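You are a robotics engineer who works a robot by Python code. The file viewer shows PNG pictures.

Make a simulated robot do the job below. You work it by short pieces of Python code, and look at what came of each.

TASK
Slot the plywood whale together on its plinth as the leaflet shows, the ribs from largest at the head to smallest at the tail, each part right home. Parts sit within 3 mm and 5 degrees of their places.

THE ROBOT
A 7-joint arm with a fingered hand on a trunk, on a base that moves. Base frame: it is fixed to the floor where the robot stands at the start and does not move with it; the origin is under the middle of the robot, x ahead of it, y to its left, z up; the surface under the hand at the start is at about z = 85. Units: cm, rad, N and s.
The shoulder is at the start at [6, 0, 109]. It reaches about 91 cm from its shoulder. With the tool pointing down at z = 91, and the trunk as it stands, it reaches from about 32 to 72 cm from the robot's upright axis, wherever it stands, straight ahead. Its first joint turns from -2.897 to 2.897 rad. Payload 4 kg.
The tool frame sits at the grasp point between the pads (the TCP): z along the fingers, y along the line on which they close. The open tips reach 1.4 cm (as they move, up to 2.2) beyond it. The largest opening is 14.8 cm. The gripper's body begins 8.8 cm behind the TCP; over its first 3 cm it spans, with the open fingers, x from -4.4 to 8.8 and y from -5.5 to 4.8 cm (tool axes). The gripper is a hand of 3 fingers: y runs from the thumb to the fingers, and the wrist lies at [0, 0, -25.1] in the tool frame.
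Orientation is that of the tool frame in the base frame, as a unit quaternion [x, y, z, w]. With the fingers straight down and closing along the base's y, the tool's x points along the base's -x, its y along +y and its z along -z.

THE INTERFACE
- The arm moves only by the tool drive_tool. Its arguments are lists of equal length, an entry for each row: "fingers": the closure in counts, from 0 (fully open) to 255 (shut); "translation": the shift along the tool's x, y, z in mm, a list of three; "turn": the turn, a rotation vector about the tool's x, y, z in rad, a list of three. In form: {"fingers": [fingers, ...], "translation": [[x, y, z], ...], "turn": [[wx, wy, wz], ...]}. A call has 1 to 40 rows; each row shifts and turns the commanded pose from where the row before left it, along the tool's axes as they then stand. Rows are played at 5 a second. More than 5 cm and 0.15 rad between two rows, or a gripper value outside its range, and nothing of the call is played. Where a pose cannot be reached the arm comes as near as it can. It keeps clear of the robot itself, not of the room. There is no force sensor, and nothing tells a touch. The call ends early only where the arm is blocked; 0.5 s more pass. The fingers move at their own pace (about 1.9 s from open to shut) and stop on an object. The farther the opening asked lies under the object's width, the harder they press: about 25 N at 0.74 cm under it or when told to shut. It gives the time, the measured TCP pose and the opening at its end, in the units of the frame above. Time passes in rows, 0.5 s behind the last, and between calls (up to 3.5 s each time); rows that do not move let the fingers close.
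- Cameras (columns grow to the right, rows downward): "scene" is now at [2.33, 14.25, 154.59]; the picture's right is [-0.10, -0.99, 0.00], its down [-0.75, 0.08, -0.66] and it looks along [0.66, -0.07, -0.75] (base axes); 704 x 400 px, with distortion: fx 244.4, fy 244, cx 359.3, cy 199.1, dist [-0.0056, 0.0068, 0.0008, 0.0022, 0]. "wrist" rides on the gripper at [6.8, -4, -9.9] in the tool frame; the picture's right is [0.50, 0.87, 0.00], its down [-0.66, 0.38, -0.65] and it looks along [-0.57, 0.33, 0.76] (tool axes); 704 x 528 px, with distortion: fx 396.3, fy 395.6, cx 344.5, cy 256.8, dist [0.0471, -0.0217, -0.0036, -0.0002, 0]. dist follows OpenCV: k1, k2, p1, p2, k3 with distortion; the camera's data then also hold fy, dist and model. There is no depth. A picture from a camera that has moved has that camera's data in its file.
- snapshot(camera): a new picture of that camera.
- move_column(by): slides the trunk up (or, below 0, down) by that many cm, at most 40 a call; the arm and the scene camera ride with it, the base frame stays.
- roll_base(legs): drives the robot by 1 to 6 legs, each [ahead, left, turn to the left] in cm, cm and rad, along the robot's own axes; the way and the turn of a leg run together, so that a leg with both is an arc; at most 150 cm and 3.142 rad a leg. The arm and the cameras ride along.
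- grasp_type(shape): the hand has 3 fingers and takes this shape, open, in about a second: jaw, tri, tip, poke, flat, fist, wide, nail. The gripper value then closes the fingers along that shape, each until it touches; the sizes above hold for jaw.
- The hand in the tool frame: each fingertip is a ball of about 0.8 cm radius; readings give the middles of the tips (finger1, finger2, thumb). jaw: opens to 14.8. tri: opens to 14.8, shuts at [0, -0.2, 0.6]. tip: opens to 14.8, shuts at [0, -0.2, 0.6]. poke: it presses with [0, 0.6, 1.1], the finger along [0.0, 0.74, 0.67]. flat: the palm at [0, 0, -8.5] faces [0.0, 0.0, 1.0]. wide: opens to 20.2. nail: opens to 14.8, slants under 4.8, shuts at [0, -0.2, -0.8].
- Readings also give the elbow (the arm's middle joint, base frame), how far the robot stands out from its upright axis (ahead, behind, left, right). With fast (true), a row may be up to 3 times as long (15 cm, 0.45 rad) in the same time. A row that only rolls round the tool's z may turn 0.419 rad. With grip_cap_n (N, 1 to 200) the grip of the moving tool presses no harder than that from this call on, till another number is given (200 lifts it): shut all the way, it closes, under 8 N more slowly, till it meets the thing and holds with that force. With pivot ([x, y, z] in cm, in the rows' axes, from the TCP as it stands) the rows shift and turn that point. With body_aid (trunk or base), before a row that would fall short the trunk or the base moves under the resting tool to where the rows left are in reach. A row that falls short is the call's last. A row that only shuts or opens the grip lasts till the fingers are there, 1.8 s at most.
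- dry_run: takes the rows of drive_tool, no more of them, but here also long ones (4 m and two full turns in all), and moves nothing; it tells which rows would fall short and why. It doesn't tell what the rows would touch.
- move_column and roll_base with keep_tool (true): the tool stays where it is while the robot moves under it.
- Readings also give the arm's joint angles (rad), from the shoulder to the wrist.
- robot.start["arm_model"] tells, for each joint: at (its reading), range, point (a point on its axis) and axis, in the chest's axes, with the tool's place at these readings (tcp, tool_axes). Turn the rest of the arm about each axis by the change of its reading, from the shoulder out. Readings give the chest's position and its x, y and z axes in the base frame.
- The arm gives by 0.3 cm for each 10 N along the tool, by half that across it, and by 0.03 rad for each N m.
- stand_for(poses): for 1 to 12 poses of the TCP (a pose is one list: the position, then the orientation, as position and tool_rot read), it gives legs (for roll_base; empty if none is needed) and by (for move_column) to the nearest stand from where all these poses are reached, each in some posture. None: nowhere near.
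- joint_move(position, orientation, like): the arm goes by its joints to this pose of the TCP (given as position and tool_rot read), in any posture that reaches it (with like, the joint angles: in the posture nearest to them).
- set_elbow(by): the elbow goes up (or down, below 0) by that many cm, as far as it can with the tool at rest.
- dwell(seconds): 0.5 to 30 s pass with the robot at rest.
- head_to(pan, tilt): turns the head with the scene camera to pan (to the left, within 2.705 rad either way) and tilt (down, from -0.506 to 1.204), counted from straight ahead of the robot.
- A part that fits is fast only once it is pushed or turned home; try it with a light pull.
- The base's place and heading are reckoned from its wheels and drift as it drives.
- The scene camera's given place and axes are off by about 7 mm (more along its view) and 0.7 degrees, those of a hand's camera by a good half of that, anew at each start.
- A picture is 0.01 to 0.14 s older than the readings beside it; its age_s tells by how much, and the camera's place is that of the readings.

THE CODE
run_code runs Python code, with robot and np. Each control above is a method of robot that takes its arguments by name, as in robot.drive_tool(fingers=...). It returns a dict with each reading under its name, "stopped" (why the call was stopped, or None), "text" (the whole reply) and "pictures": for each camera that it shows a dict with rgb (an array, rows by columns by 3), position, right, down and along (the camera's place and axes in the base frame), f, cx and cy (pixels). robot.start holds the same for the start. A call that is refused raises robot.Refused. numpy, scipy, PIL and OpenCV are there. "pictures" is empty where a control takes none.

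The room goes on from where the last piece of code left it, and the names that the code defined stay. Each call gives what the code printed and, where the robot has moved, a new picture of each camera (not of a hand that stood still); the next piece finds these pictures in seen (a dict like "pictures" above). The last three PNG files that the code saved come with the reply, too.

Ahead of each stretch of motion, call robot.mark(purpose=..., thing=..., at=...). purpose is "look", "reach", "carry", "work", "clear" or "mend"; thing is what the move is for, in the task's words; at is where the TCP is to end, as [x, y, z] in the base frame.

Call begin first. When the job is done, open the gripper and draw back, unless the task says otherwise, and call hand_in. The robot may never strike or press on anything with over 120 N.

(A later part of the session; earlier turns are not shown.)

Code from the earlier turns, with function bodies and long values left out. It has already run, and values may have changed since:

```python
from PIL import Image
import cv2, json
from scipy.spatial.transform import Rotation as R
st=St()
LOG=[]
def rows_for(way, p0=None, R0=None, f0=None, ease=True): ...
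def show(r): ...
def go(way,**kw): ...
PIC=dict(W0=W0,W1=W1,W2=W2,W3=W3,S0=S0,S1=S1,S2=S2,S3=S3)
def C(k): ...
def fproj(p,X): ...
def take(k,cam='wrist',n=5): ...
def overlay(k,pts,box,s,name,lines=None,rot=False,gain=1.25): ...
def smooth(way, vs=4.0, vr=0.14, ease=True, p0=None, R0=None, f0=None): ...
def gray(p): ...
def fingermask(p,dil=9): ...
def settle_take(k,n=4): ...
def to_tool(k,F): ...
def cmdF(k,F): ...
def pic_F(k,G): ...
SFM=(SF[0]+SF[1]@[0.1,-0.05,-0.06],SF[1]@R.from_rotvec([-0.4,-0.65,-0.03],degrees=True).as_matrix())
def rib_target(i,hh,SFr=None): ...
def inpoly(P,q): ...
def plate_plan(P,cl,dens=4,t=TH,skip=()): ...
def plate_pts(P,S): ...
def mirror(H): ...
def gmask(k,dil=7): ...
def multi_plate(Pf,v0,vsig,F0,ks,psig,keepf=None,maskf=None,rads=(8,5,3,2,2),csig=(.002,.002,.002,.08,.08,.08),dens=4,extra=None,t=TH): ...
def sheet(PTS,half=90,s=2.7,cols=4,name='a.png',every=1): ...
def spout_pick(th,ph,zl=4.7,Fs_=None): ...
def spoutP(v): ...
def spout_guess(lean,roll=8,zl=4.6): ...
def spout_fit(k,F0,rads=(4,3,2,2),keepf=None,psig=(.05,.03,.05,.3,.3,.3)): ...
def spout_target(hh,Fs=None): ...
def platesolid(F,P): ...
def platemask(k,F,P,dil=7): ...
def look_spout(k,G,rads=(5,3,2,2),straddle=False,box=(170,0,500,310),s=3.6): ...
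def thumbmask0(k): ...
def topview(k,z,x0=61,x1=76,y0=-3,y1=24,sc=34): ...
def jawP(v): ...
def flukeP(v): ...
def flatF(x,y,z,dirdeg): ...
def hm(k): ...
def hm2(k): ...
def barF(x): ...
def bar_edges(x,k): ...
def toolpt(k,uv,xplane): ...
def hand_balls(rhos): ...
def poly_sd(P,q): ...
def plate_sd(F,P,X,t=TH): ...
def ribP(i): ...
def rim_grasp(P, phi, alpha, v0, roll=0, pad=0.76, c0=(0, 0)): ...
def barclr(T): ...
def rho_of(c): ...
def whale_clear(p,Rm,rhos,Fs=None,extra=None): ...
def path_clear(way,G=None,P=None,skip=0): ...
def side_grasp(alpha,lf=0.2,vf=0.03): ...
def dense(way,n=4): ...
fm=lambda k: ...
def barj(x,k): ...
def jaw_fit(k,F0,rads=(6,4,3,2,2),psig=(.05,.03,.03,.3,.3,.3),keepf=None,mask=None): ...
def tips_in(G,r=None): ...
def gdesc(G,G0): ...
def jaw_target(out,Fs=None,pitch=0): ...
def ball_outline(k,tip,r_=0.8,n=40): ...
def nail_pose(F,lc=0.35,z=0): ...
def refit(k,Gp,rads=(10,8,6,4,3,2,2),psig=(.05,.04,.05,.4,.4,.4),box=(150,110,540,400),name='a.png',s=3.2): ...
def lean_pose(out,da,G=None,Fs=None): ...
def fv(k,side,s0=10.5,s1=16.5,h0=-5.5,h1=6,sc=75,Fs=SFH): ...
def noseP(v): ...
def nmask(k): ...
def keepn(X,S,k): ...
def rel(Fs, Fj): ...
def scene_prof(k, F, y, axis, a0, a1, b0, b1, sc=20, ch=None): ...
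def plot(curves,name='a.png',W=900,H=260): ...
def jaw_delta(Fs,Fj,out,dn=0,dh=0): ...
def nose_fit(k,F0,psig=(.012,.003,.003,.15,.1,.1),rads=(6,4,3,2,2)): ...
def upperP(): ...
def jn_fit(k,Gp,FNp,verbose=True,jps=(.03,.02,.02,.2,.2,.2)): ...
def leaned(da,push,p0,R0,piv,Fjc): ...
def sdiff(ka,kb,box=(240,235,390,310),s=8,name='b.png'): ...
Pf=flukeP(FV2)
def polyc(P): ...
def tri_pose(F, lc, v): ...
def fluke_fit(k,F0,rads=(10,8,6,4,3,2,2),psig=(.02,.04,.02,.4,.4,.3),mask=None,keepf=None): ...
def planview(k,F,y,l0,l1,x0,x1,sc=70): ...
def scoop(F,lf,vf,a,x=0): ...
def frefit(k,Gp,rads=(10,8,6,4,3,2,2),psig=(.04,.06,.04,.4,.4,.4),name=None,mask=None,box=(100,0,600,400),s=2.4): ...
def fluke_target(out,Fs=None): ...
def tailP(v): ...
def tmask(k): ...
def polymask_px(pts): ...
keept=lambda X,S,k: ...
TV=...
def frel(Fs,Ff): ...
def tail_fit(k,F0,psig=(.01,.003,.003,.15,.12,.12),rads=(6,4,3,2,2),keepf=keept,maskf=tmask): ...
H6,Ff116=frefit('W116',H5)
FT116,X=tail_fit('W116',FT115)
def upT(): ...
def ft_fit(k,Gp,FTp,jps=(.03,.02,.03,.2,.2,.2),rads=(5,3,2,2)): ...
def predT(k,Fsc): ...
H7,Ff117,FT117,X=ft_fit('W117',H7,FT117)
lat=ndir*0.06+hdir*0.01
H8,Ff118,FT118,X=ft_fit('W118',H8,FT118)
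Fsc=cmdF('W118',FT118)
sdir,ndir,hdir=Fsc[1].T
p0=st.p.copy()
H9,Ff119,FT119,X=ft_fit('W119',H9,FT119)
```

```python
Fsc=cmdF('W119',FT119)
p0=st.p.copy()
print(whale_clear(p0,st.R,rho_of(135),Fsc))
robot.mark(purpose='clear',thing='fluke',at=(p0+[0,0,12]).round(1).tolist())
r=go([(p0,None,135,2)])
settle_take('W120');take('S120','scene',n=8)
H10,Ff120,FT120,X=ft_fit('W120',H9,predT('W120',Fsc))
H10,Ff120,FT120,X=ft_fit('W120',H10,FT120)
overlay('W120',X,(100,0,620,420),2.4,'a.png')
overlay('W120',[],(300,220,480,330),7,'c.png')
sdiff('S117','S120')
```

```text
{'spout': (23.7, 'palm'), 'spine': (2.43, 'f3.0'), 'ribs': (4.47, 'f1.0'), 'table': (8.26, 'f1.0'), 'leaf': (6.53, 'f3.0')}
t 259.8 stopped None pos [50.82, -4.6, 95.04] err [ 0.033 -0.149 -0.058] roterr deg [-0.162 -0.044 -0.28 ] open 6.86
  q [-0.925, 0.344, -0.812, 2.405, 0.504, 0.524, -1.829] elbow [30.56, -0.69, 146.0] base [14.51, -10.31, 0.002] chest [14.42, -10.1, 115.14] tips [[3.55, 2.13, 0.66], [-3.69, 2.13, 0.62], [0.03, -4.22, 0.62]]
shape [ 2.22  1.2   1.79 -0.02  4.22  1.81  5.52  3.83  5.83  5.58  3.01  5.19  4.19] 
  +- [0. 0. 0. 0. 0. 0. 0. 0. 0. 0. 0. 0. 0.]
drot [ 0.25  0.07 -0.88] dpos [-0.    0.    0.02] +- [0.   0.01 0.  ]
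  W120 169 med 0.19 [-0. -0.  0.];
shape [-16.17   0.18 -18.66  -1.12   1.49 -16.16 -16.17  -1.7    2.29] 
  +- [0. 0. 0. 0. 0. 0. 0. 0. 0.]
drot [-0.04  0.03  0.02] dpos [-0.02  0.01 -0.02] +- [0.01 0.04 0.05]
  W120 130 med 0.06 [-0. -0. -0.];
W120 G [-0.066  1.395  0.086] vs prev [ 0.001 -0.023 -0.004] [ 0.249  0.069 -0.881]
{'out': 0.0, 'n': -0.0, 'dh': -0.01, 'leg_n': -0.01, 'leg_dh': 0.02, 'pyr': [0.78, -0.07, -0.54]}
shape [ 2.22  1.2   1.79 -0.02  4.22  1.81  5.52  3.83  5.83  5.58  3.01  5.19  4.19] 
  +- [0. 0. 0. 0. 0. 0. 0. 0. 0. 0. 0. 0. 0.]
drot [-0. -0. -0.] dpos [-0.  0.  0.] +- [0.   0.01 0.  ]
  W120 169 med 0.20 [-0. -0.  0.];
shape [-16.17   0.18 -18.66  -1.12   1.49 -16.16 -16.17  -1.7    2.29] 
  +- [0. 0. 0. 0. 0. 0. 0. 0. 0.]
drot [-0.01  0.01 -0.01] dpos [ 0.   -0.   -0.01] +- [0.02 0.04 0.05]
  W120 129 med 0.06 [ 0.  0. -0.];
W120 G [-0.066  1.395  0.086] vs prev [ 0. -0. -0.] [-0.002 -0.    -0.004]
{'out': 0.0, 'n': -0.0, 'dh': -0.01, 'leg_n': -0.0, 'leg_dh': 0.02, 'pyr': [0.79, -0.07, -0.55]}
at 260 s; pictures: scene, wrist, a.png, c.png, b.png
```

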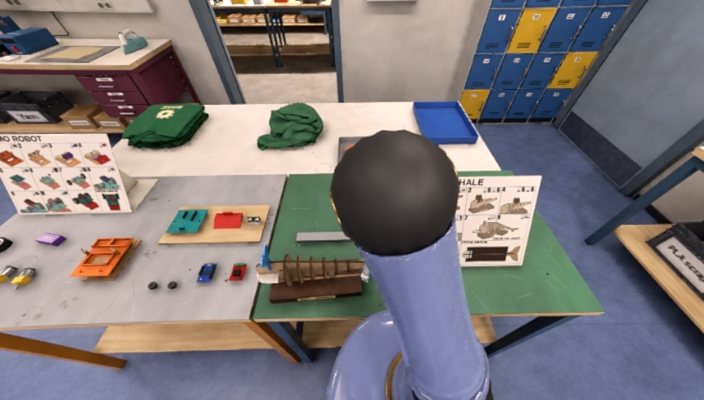

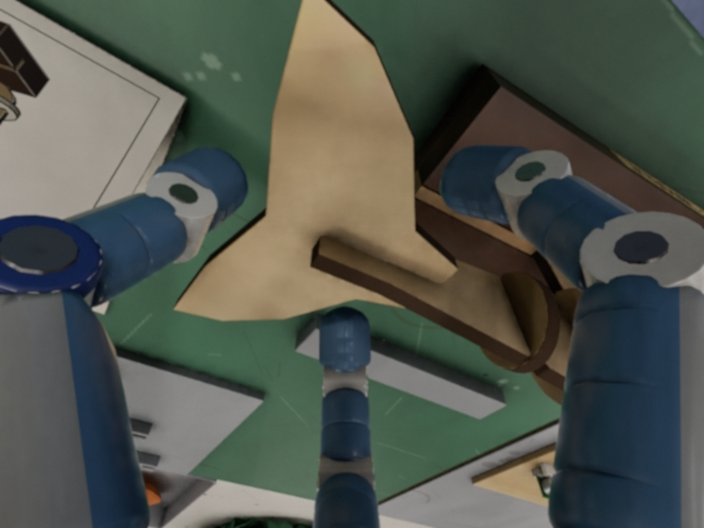

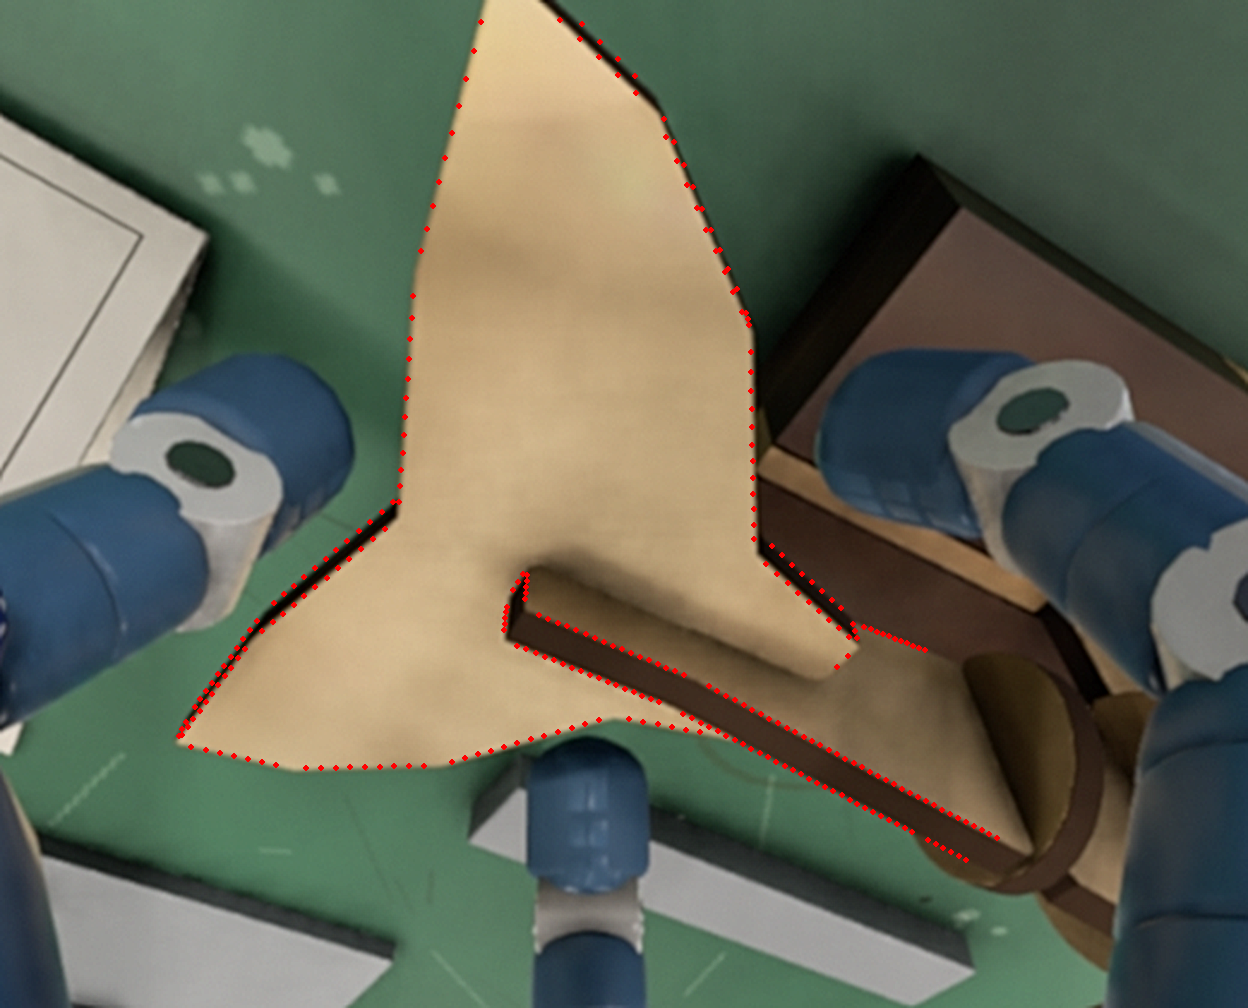

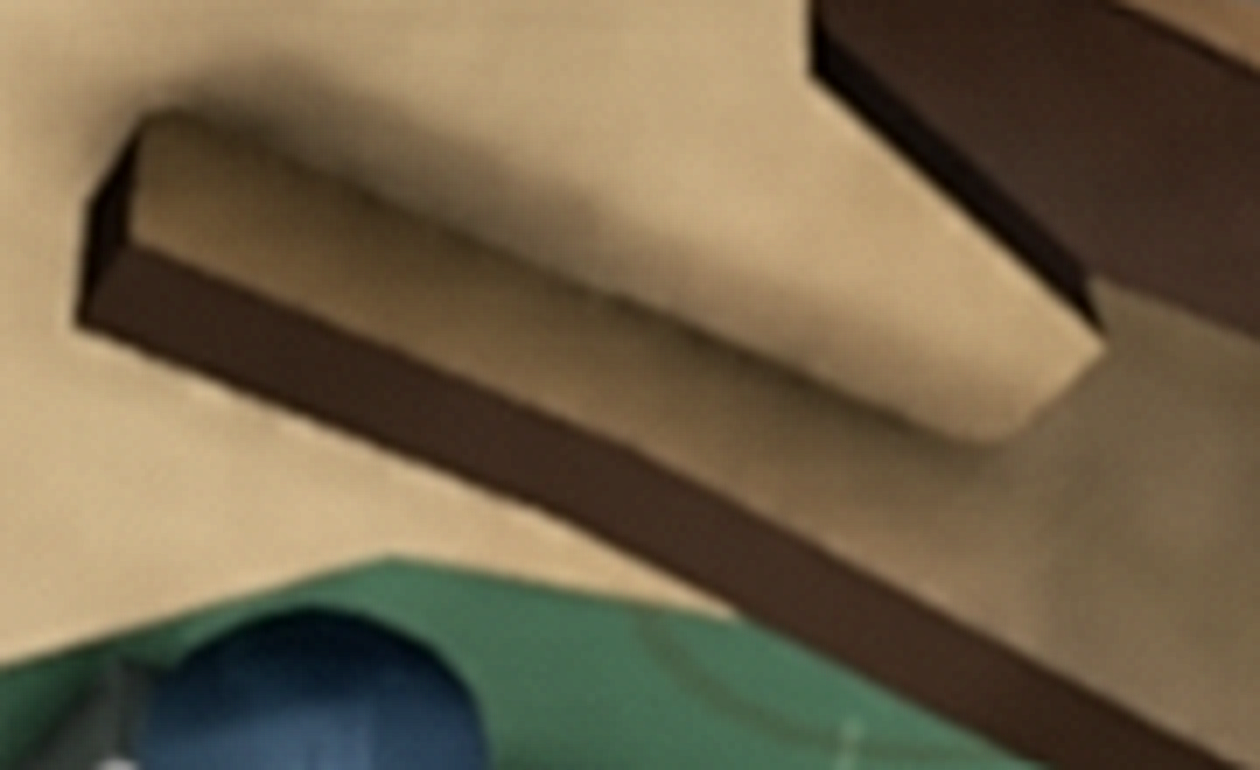

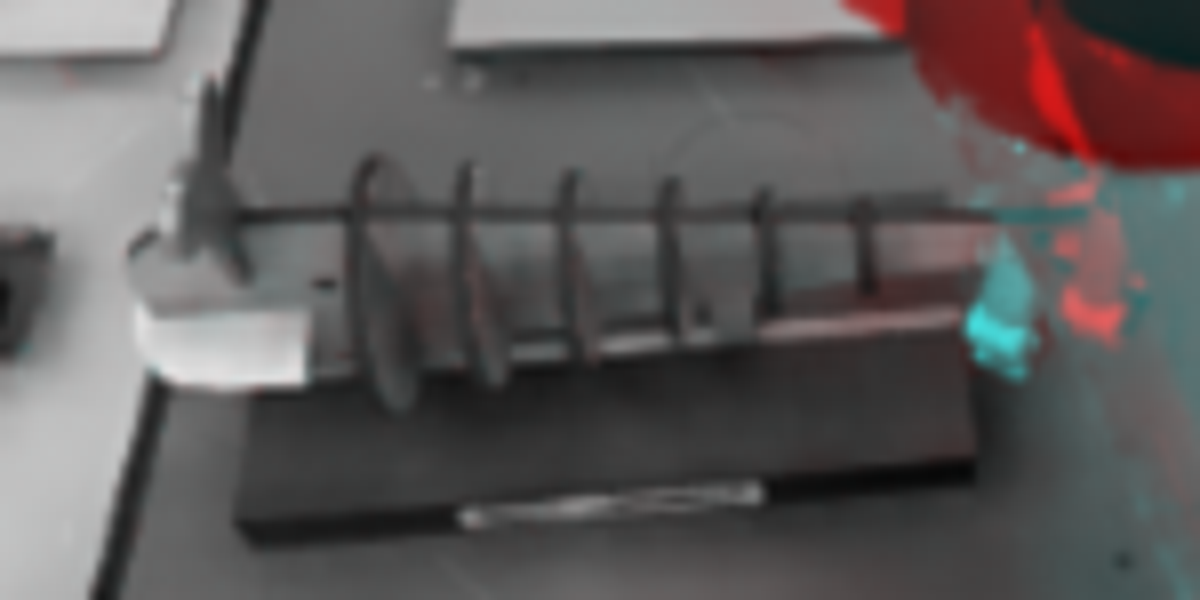

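```python
p0=st.p.copy()
way=smooth([(p0+[0,0,2.5],None,128),(p0+[-0.6,0.3,8],None,80),((46.5,-2.5,113),None,0)],vs=3.0,vr=0.14)
print(len(way));path_clear(way)
FH=cmdF('W120',Ff120)
for w in way:
    H,rh,lab=hand_balls(rho_of(w[2]));print((plate_sd(FH,Pf,w[0]+H@w[1].T)-rh).min().round(2),end=' ')
print();rr=robot.dry_run(**rows_for(way)[0]);print(rr['text'])
if 'every row is in reach' in rr['text']:
    robot.mark(purpose='clear',thing='fluke',at=[46.5,-2.5,113])
    r=go(way)
    settle_take('W121');take('S121','scene',n=12)
    overlay('W121',[],(0,0,704,528),2,'a.png')
    overlay('S121',[],(230,215,420,325),7,'b.png')
```

```text
8
{'spout': (22.83, 'f2.0', 7), 'spine': (2.48, 'f3.0', 0), 'ribs': (4.56, 'f2.0', 0), 'table': (9.6, 'f1.0', 0), 'leaf': (7.13, 'f3.0', 0)}
0.78 2.94 5.55 8.14 10.64 13.05 15.38 16.51 
every row is in reach
fingertips at the last pose, as now bent (base frame): [[43.0, -0.3, 112.4], [50.4, -0.5, 112.5], [46.4, -6.8, 112.4]]
t 261.9 stopped None pos [46.61, -2.55, 112.99] err [ 0.11 -0.05 -0.01] roterr deg [-0.162 -0.044 -0.28 ] open 13.54
  q [-1.23, -0.346, -0.766, 2.248, -0.276, 1.134, -0.927] elbow [19.8, -19.22, 147.92] base [14.51, -10.31, 0.002] chest [14.42, -10.1, 115.19] tips [[6.95, 4.02, 0.56], [-6.94, 3.99, 0.63], [-0.01, -7.99, 0.65]]
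at 262 s; pictures: scene, wrist, a.png, b.png
```

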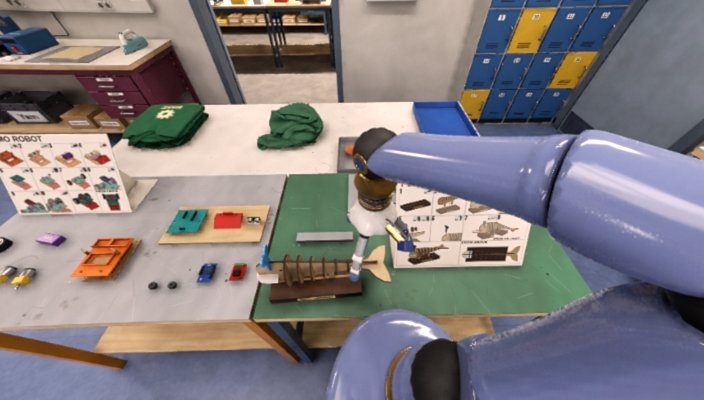

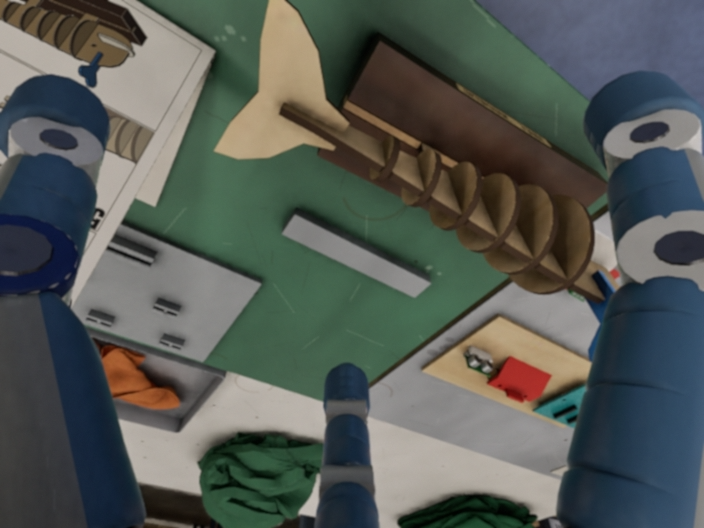

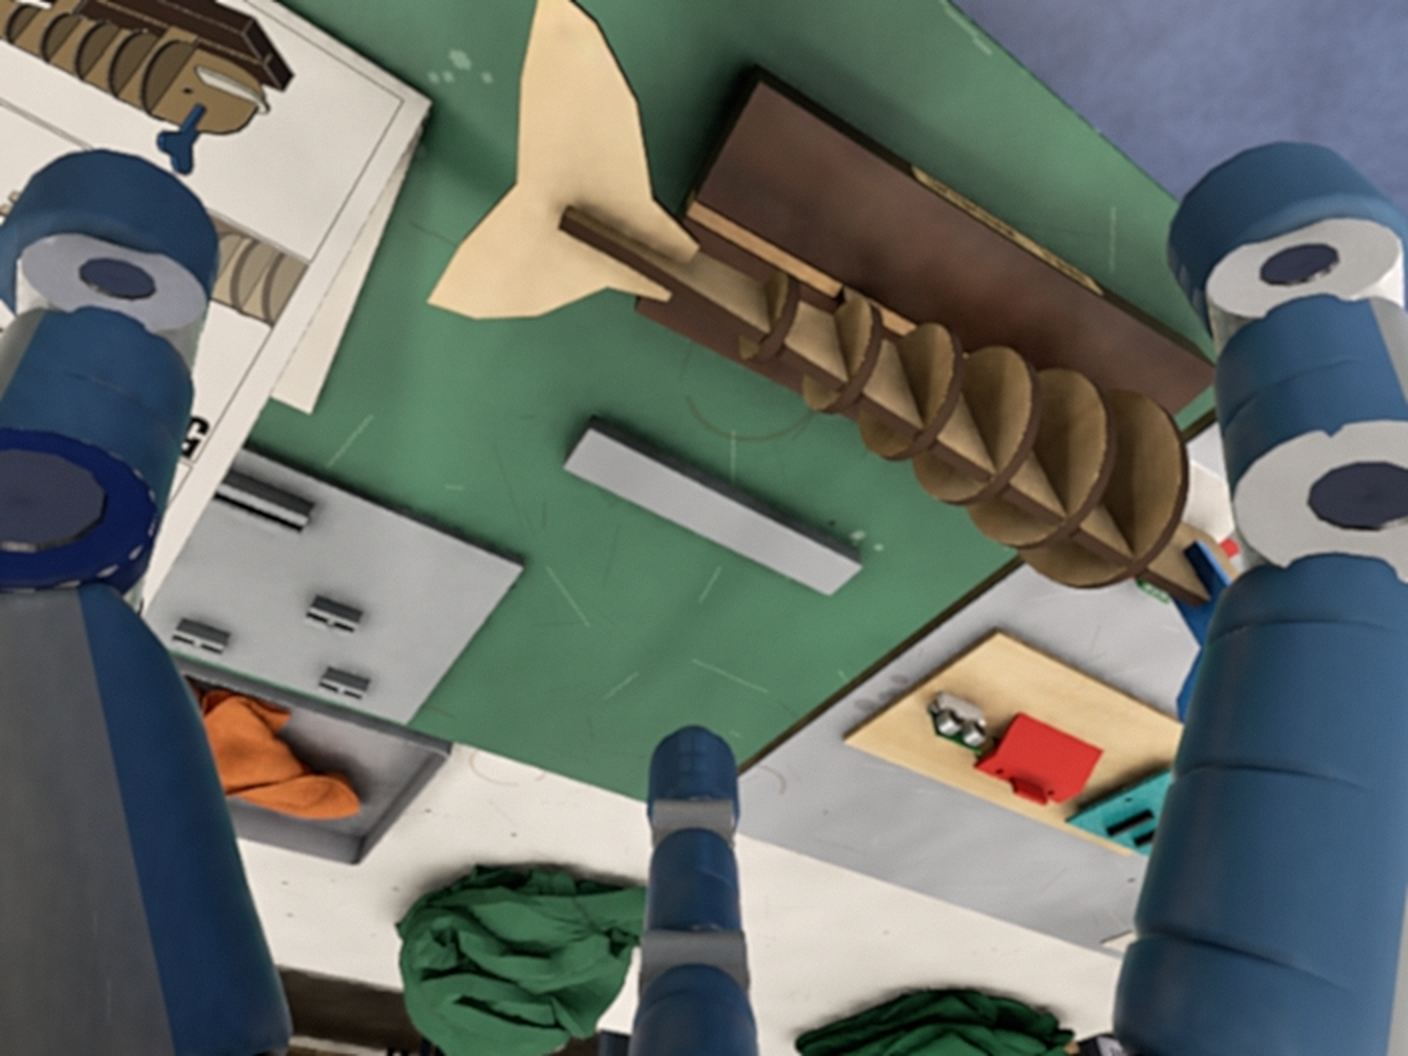

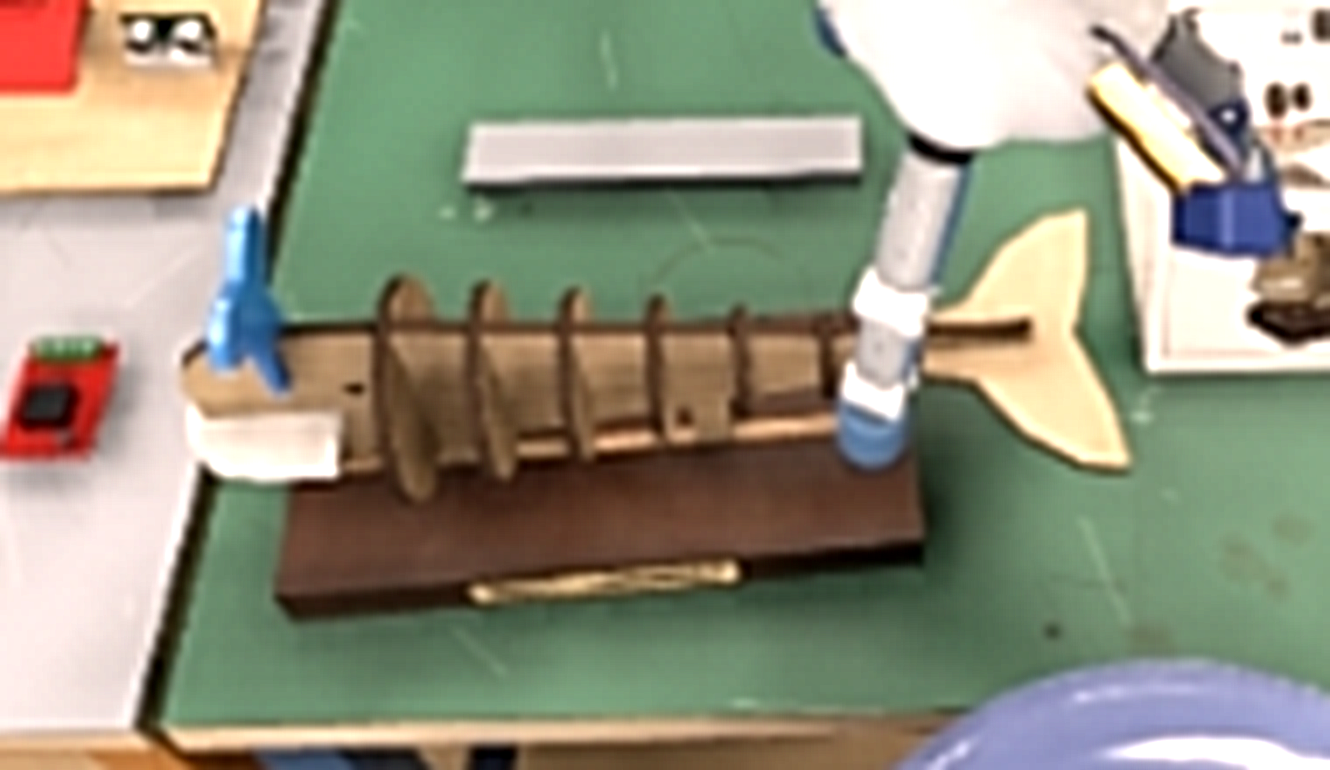

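```python
r=robot.dwell(seconds=3);st.last=r;LOG.append(r);show(r)
settle_take('W122');take('S122','scene',n=16)
k='W122'
FT0=pic_F(k,(st.R.T@(Fsc[0]-st.p),st.R.T@Fsc[1]))
Ff0=pic_F(k,(st.R.T@(FH[0]-st.p),st.R.T@FH[1]))
m=fingermask(PIC[k],7)|platemask(k,FT0,upT(),5)
Ff,Xf=fluke_fit(k,Ff0,rads=(8,6,4,3,2,2),psig=(.03,.02,.03,.3,.3,.3),mask=lambda k:m)
fm=platemask(k,Ff,Pf,4)|platemask(k,rib_target(6,0,FT0),ribP(6),7);c=C(k)
def keep(X,S,kk):
    q=fproj(c,FT1[0]+X@FT1[1].T).round().astype(int);q[:,0]=q[:,0].clip(0,703);q[:,1]=q[:,1].clip(0,527)
    return keept(X,S,kk)&~(fm[q[:,1],q[:,0]]&(X[:,2]<TV[1]+0.45))
FT1=(FT0[0]+Ff[0]-Ff0[0],FT0[1])
Ft,Xt=tail_fit(k,FT1,keepf=keep,maskf=lambda k:fingermask(PIC[k],7),rads=(3,2,2),psig=(.01,.003,.003,.06,.06,.06))
print('fluke',frel(Ft,Ff))
print('spine vs mean frame: rot',np.degrees(R.from_matrix(SFM[1].T@Ft[1]).as_rotvec()).round(2))
Fs=(Ft[0]+Ft[1]@[-16,0,0]-SFM[1]@[-16,0,0],SFM[1])
L=[]
for i in range(1,7):
    F=rib_target(i,0,Fs);P=ribP(i)
    y=np.sign((F[1].T@(c['position']-F[0]))[1])*.3
    X=F[0]+np.c_[P[:,0],np.full(len(P),y),P[:,1]]@F[1].T;L.append(np.vstack([X,X[:1]]))
overlay(k,np.vstack([Xf,Xt]),(200,0,630,330),3.2,'a.png',lines=L,gain=1.5)
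print([kk for kk in PIC if kk[0]=='S'])
sdiff('S107','S122',box=(240,235,400,310),s=8,name='b.png')
sdiff('W121','W122',box=(200,0,630,330),s=2.5,name='c.png')
```

```text
t 265.0 stopped None pos [46.61, -2.55, 112.99] err [ 0.11 -0.05 -0.01] roterr deg [-0.162 -0.044 -0.28 ] open 14.8
  q [-1.232, -0.344, -0.768, 2.248, -0.274, 1.136, -0.929] elbow [19.6, -19.27, 147.53] base [14.51, -10.31, 0.002] chest [14.42, -10.11, 115.19] tips [[7.06, 4.03, 0.65], [-7.1, 4.18, 0.6], [0.05, -8.13, 0.64]]
shape [ 2.22  1.2   1.79 -0.01  4.22  1.81  5.52  3.83  5.83  5.58  3.01  5.19  4.19] 
  +- [0. 0. 0. 0. 0. 0. 0. 0. 0. 0. 0. 0. 0.]
drot [-0.13  0.02  1.19] dpos [-0.05 -0.36 -0.11] +- [0.02 0.05 0.01]
  W122 183 med 0.30 [-0.  0. -0.];
shape [-16.17   0.18 -18.66  -1.12   1.49 -16.16 -16.17  -1.7    2.29] 
  +- [0. 0. 0. 0. 0. 0. 0. 0. 0.]
drot [0.21 0.05 0.13] dpos [-0.02  0.03 -0.01] +- [0.01 0.03 0.06]
  W122 115 med 0.05 [-0. -0. -0.];
fluke {'out': 0.0, 'n': 0.0, 'dh': -0.03, 'leg_n': -0.0, 'leg_dh': -0.0, 'pyr': [0.67, -0.18, 0.9]}
spine vs mean frame: rot [0.24 0.53 0.27]
['S0', 'S1', 'S2', 'S3', 'S4', 'S7', 'S8', 'S9', 'S12', 'S13', 'S14', 'S21', 'S77', 'S80', 'S101', 'S102', 'S103', 'S104', 'S105', 'S106', 'S107', 'S108', 'S115', 'S116', 'S117', 'S118', 'S119', 'S120', 'S121', 'S122']
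Traceback (most recent call last):
  File "code229", line 26, in <module>
    sdiff('W121','W122',box=(200,0,630,330),s=2.5,name='c.png')
    ~~~~~^^^^^^^^^^^^^^^^^^^^^^^^^^^^^^^^^^^^^^^^^^^^^^^^^^^^^^
  File "code205", line 8, in sdiff
    im=np.dstack([g1,g2,g2]);Image.fromarray(im.clip(0,255).astype(np.uint8)).crop(box).resize(((box[2]-box[0])*s,(box[3]-box[1])*s),Image.BICUBIC).save(name)
                             ~~~~~~~~~~~~~~~~~~~~~~~~~~~~~~~~~~~~~~~~~~~~~~~~~~~~~~~~~~~~~~~~~^^^^^^^^^^^^^^^^^^^^^^^^^^^^^^^^^^^^^^^^^^^^^^^^^^^^^
TypeError: 'float' object cannot be interpreted as an integer
at 265 s; pictures: scene, wrist, a.png, b.png
```

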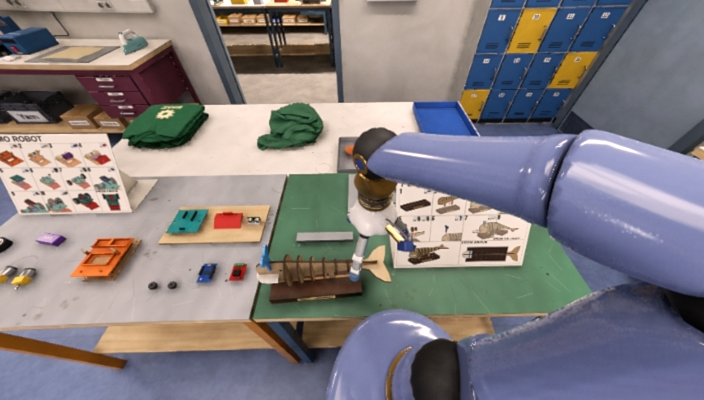

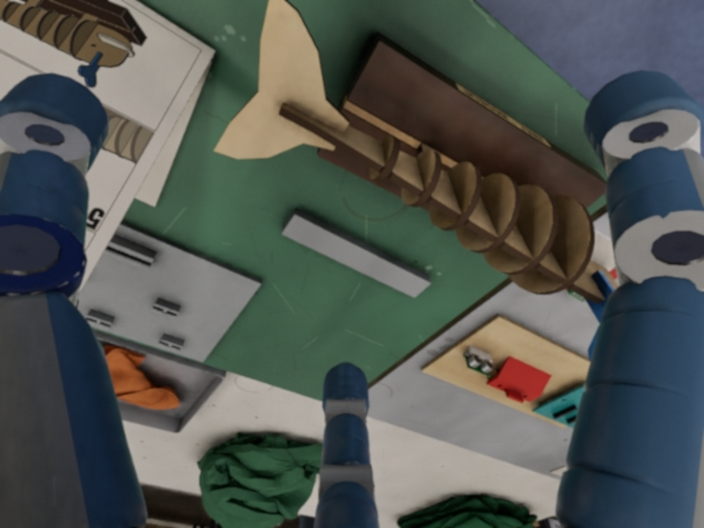

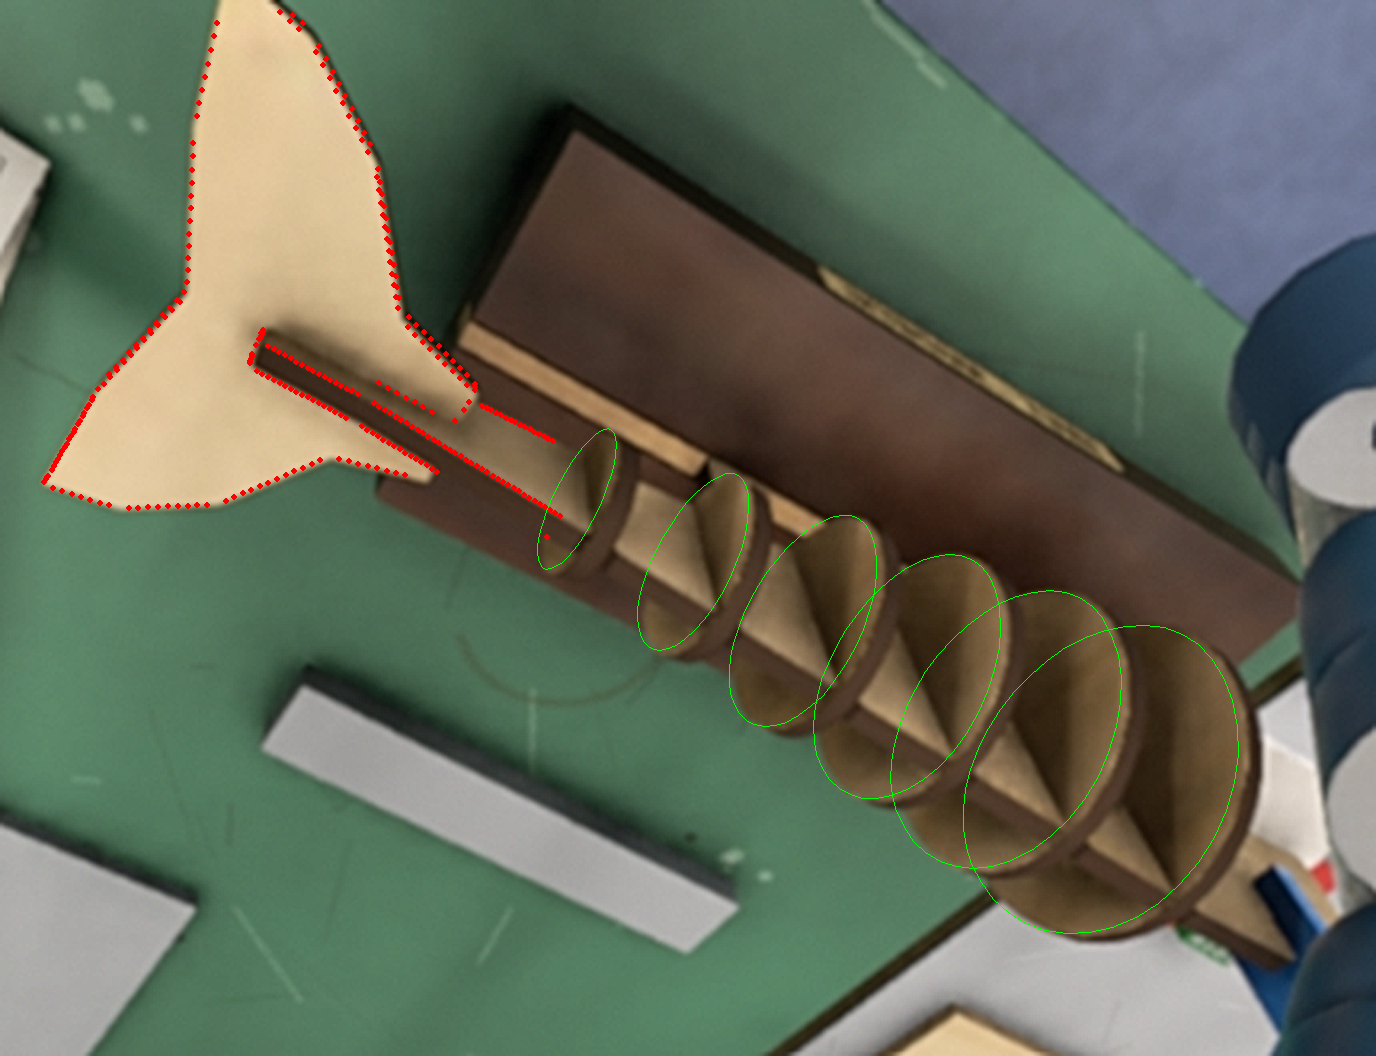

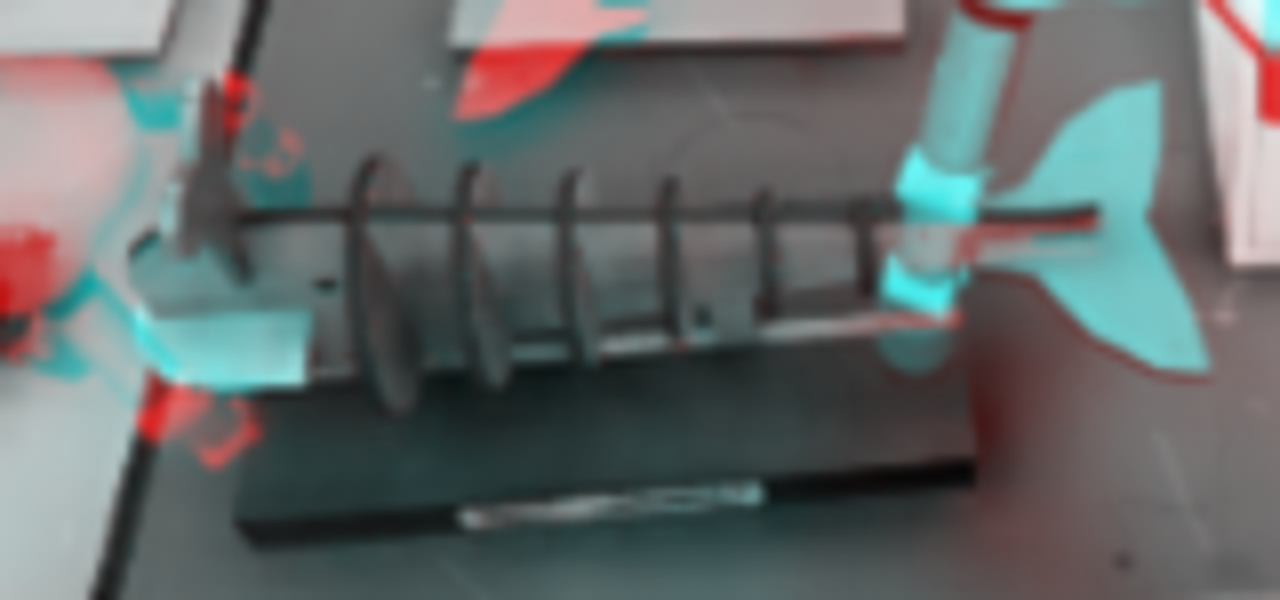

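```python
def shift(ka,kb,box):
    a=gray(PIC[ka]).astype(np.float32)[box[1]:box[3],box[0]:box[2]];b=gray(PIC[kb]).astype(np.float32)[box[1]:box[3],box[0]:box[2]]
    W=np.eye(2,3,dtype=np.float32)
    try: cc,W=cv2.findTransformECC(a,b,W,cv2.MOTION_TRANSLATION,(3,200,1e-6),None,1)
    except Exception as e: return None
    return np.round(W[:,2],2),round(cc,3)
for ka in ['S101','S107','S108','S117']:
    print(ka,'plinth',shift(ka,'S122',(266,290,352,306)),'ribs',shift(ka,'S122',(282,252,340,282)),'jaw',shift(ka,'S122',(256,271,282,286)),'spout',shift(ka,'S122',(258,242,276,270)))
for nm,k in (('jaw leg end',kk) for kk in ('S107','S108','S117','S122')):
    g=gray(PIC[k]).astype(float)[276:281,273:284].mean(0);d=-np.diff(g);j=d.argmax();w=np.clip(d[max(j-2,0):j+3],0,None)
    print(nm,k,round(273.5+(w*np.arange(max(j-2,0),max(j-2,0)+len(w))).sum()/w.sum(),2))
a=Image.fromarray(PIC['S21']['rgb']);b=Image.fromarray(PIC['S122']['rgb'])
im=Image.new('RGB',(1408,1600));im.paste(a.resize((1408,800),Image.LANCZOS),(0,0));im.paste(b.resize((1408,800),Image.LANCZOS),(0,800));im.save('a.png')
sdiff('S21','S122',box=(240,235,400,310),s=8,name='b.png')
```

```text
S101 plinth (array([-0.05, -0.17], dtype=float32), 0.922) ribs (array([-0.1 , -0.08], dtype=float32), 0.93) jaw (array([-2.17,  4.51], dtype=float32), 0.599) spout (array([-0.23, -0.39], dtype=float32), 0.92)
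S107 plinth (array([-0.2 , -0.01], dtype=float32), 0.83) ribs (array([-0.03,  0.02], dtype=float32), 0.946) jaw (array([12.38, -7.92], dtype=float32), 0.755) spout (array([-0.69, -1.79], dtype=float32), 0.536)
S108 plinth (array([9.49, 3.33], dtype=float32), 0.315) ribs None jaw None spout None
S117 plinth (array([0.12, 0.1 ], dtype=float32), 0.973) ribs (array([-0.11,  0.09], dtype=float32), 0.948) jaw (array([0.  , 0.04], dtype=float32), 0.999) spout (array([0.08, 0.03], dtype=float32), 0.997)
jaw leg end S107 277.81
jaw leg end S108 276.5
jaw leg end S117 277.79
jaw leg end S122 277.81
at 265 s; pictures: a.png, b.png
```

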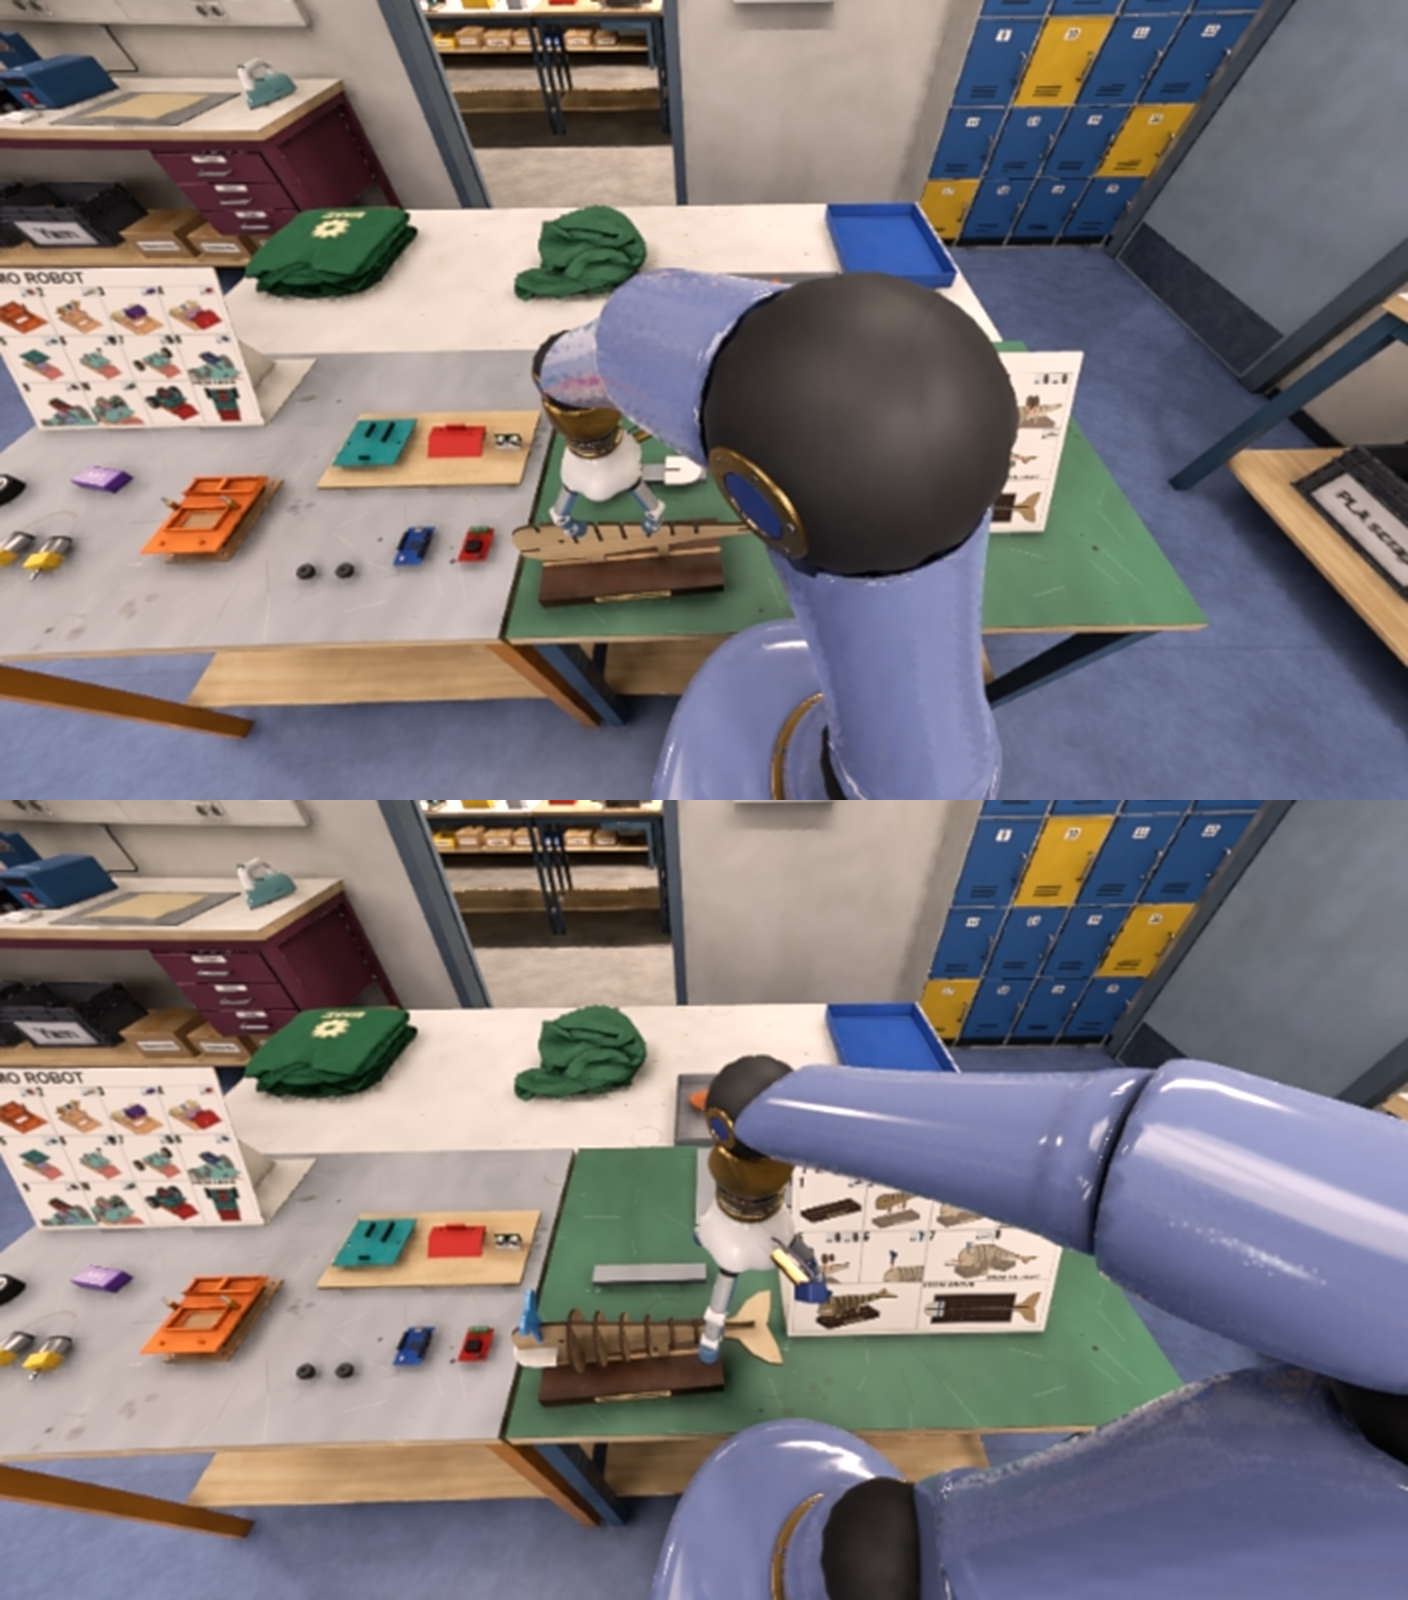

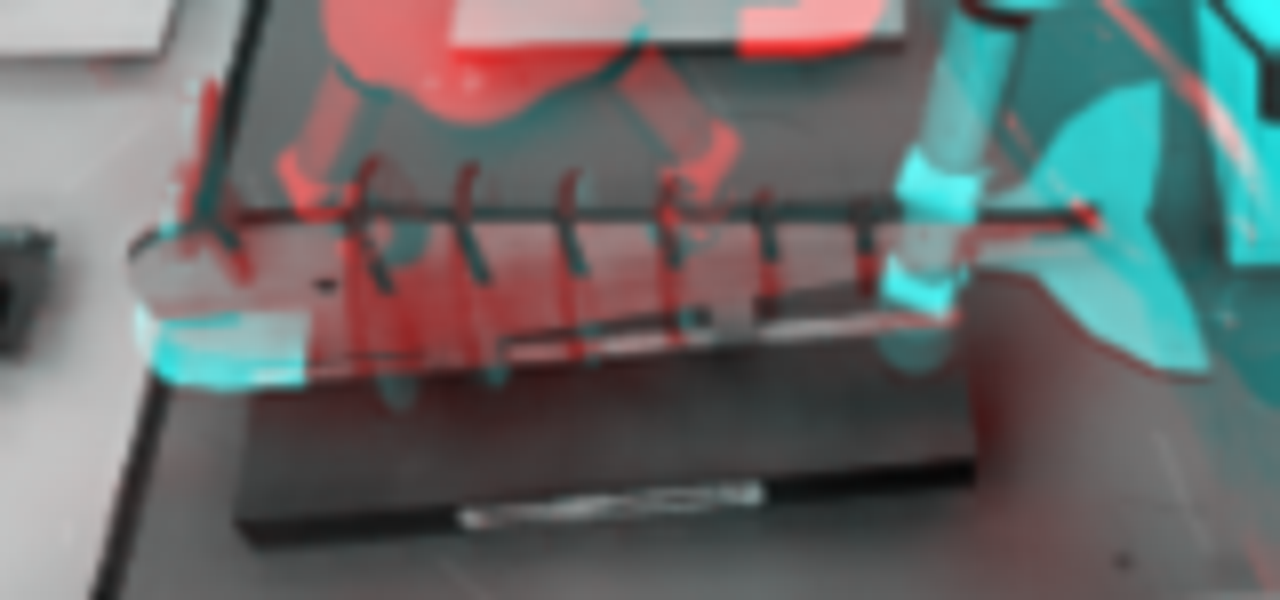

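Request:
hand_in()

```text
Handed in.
```

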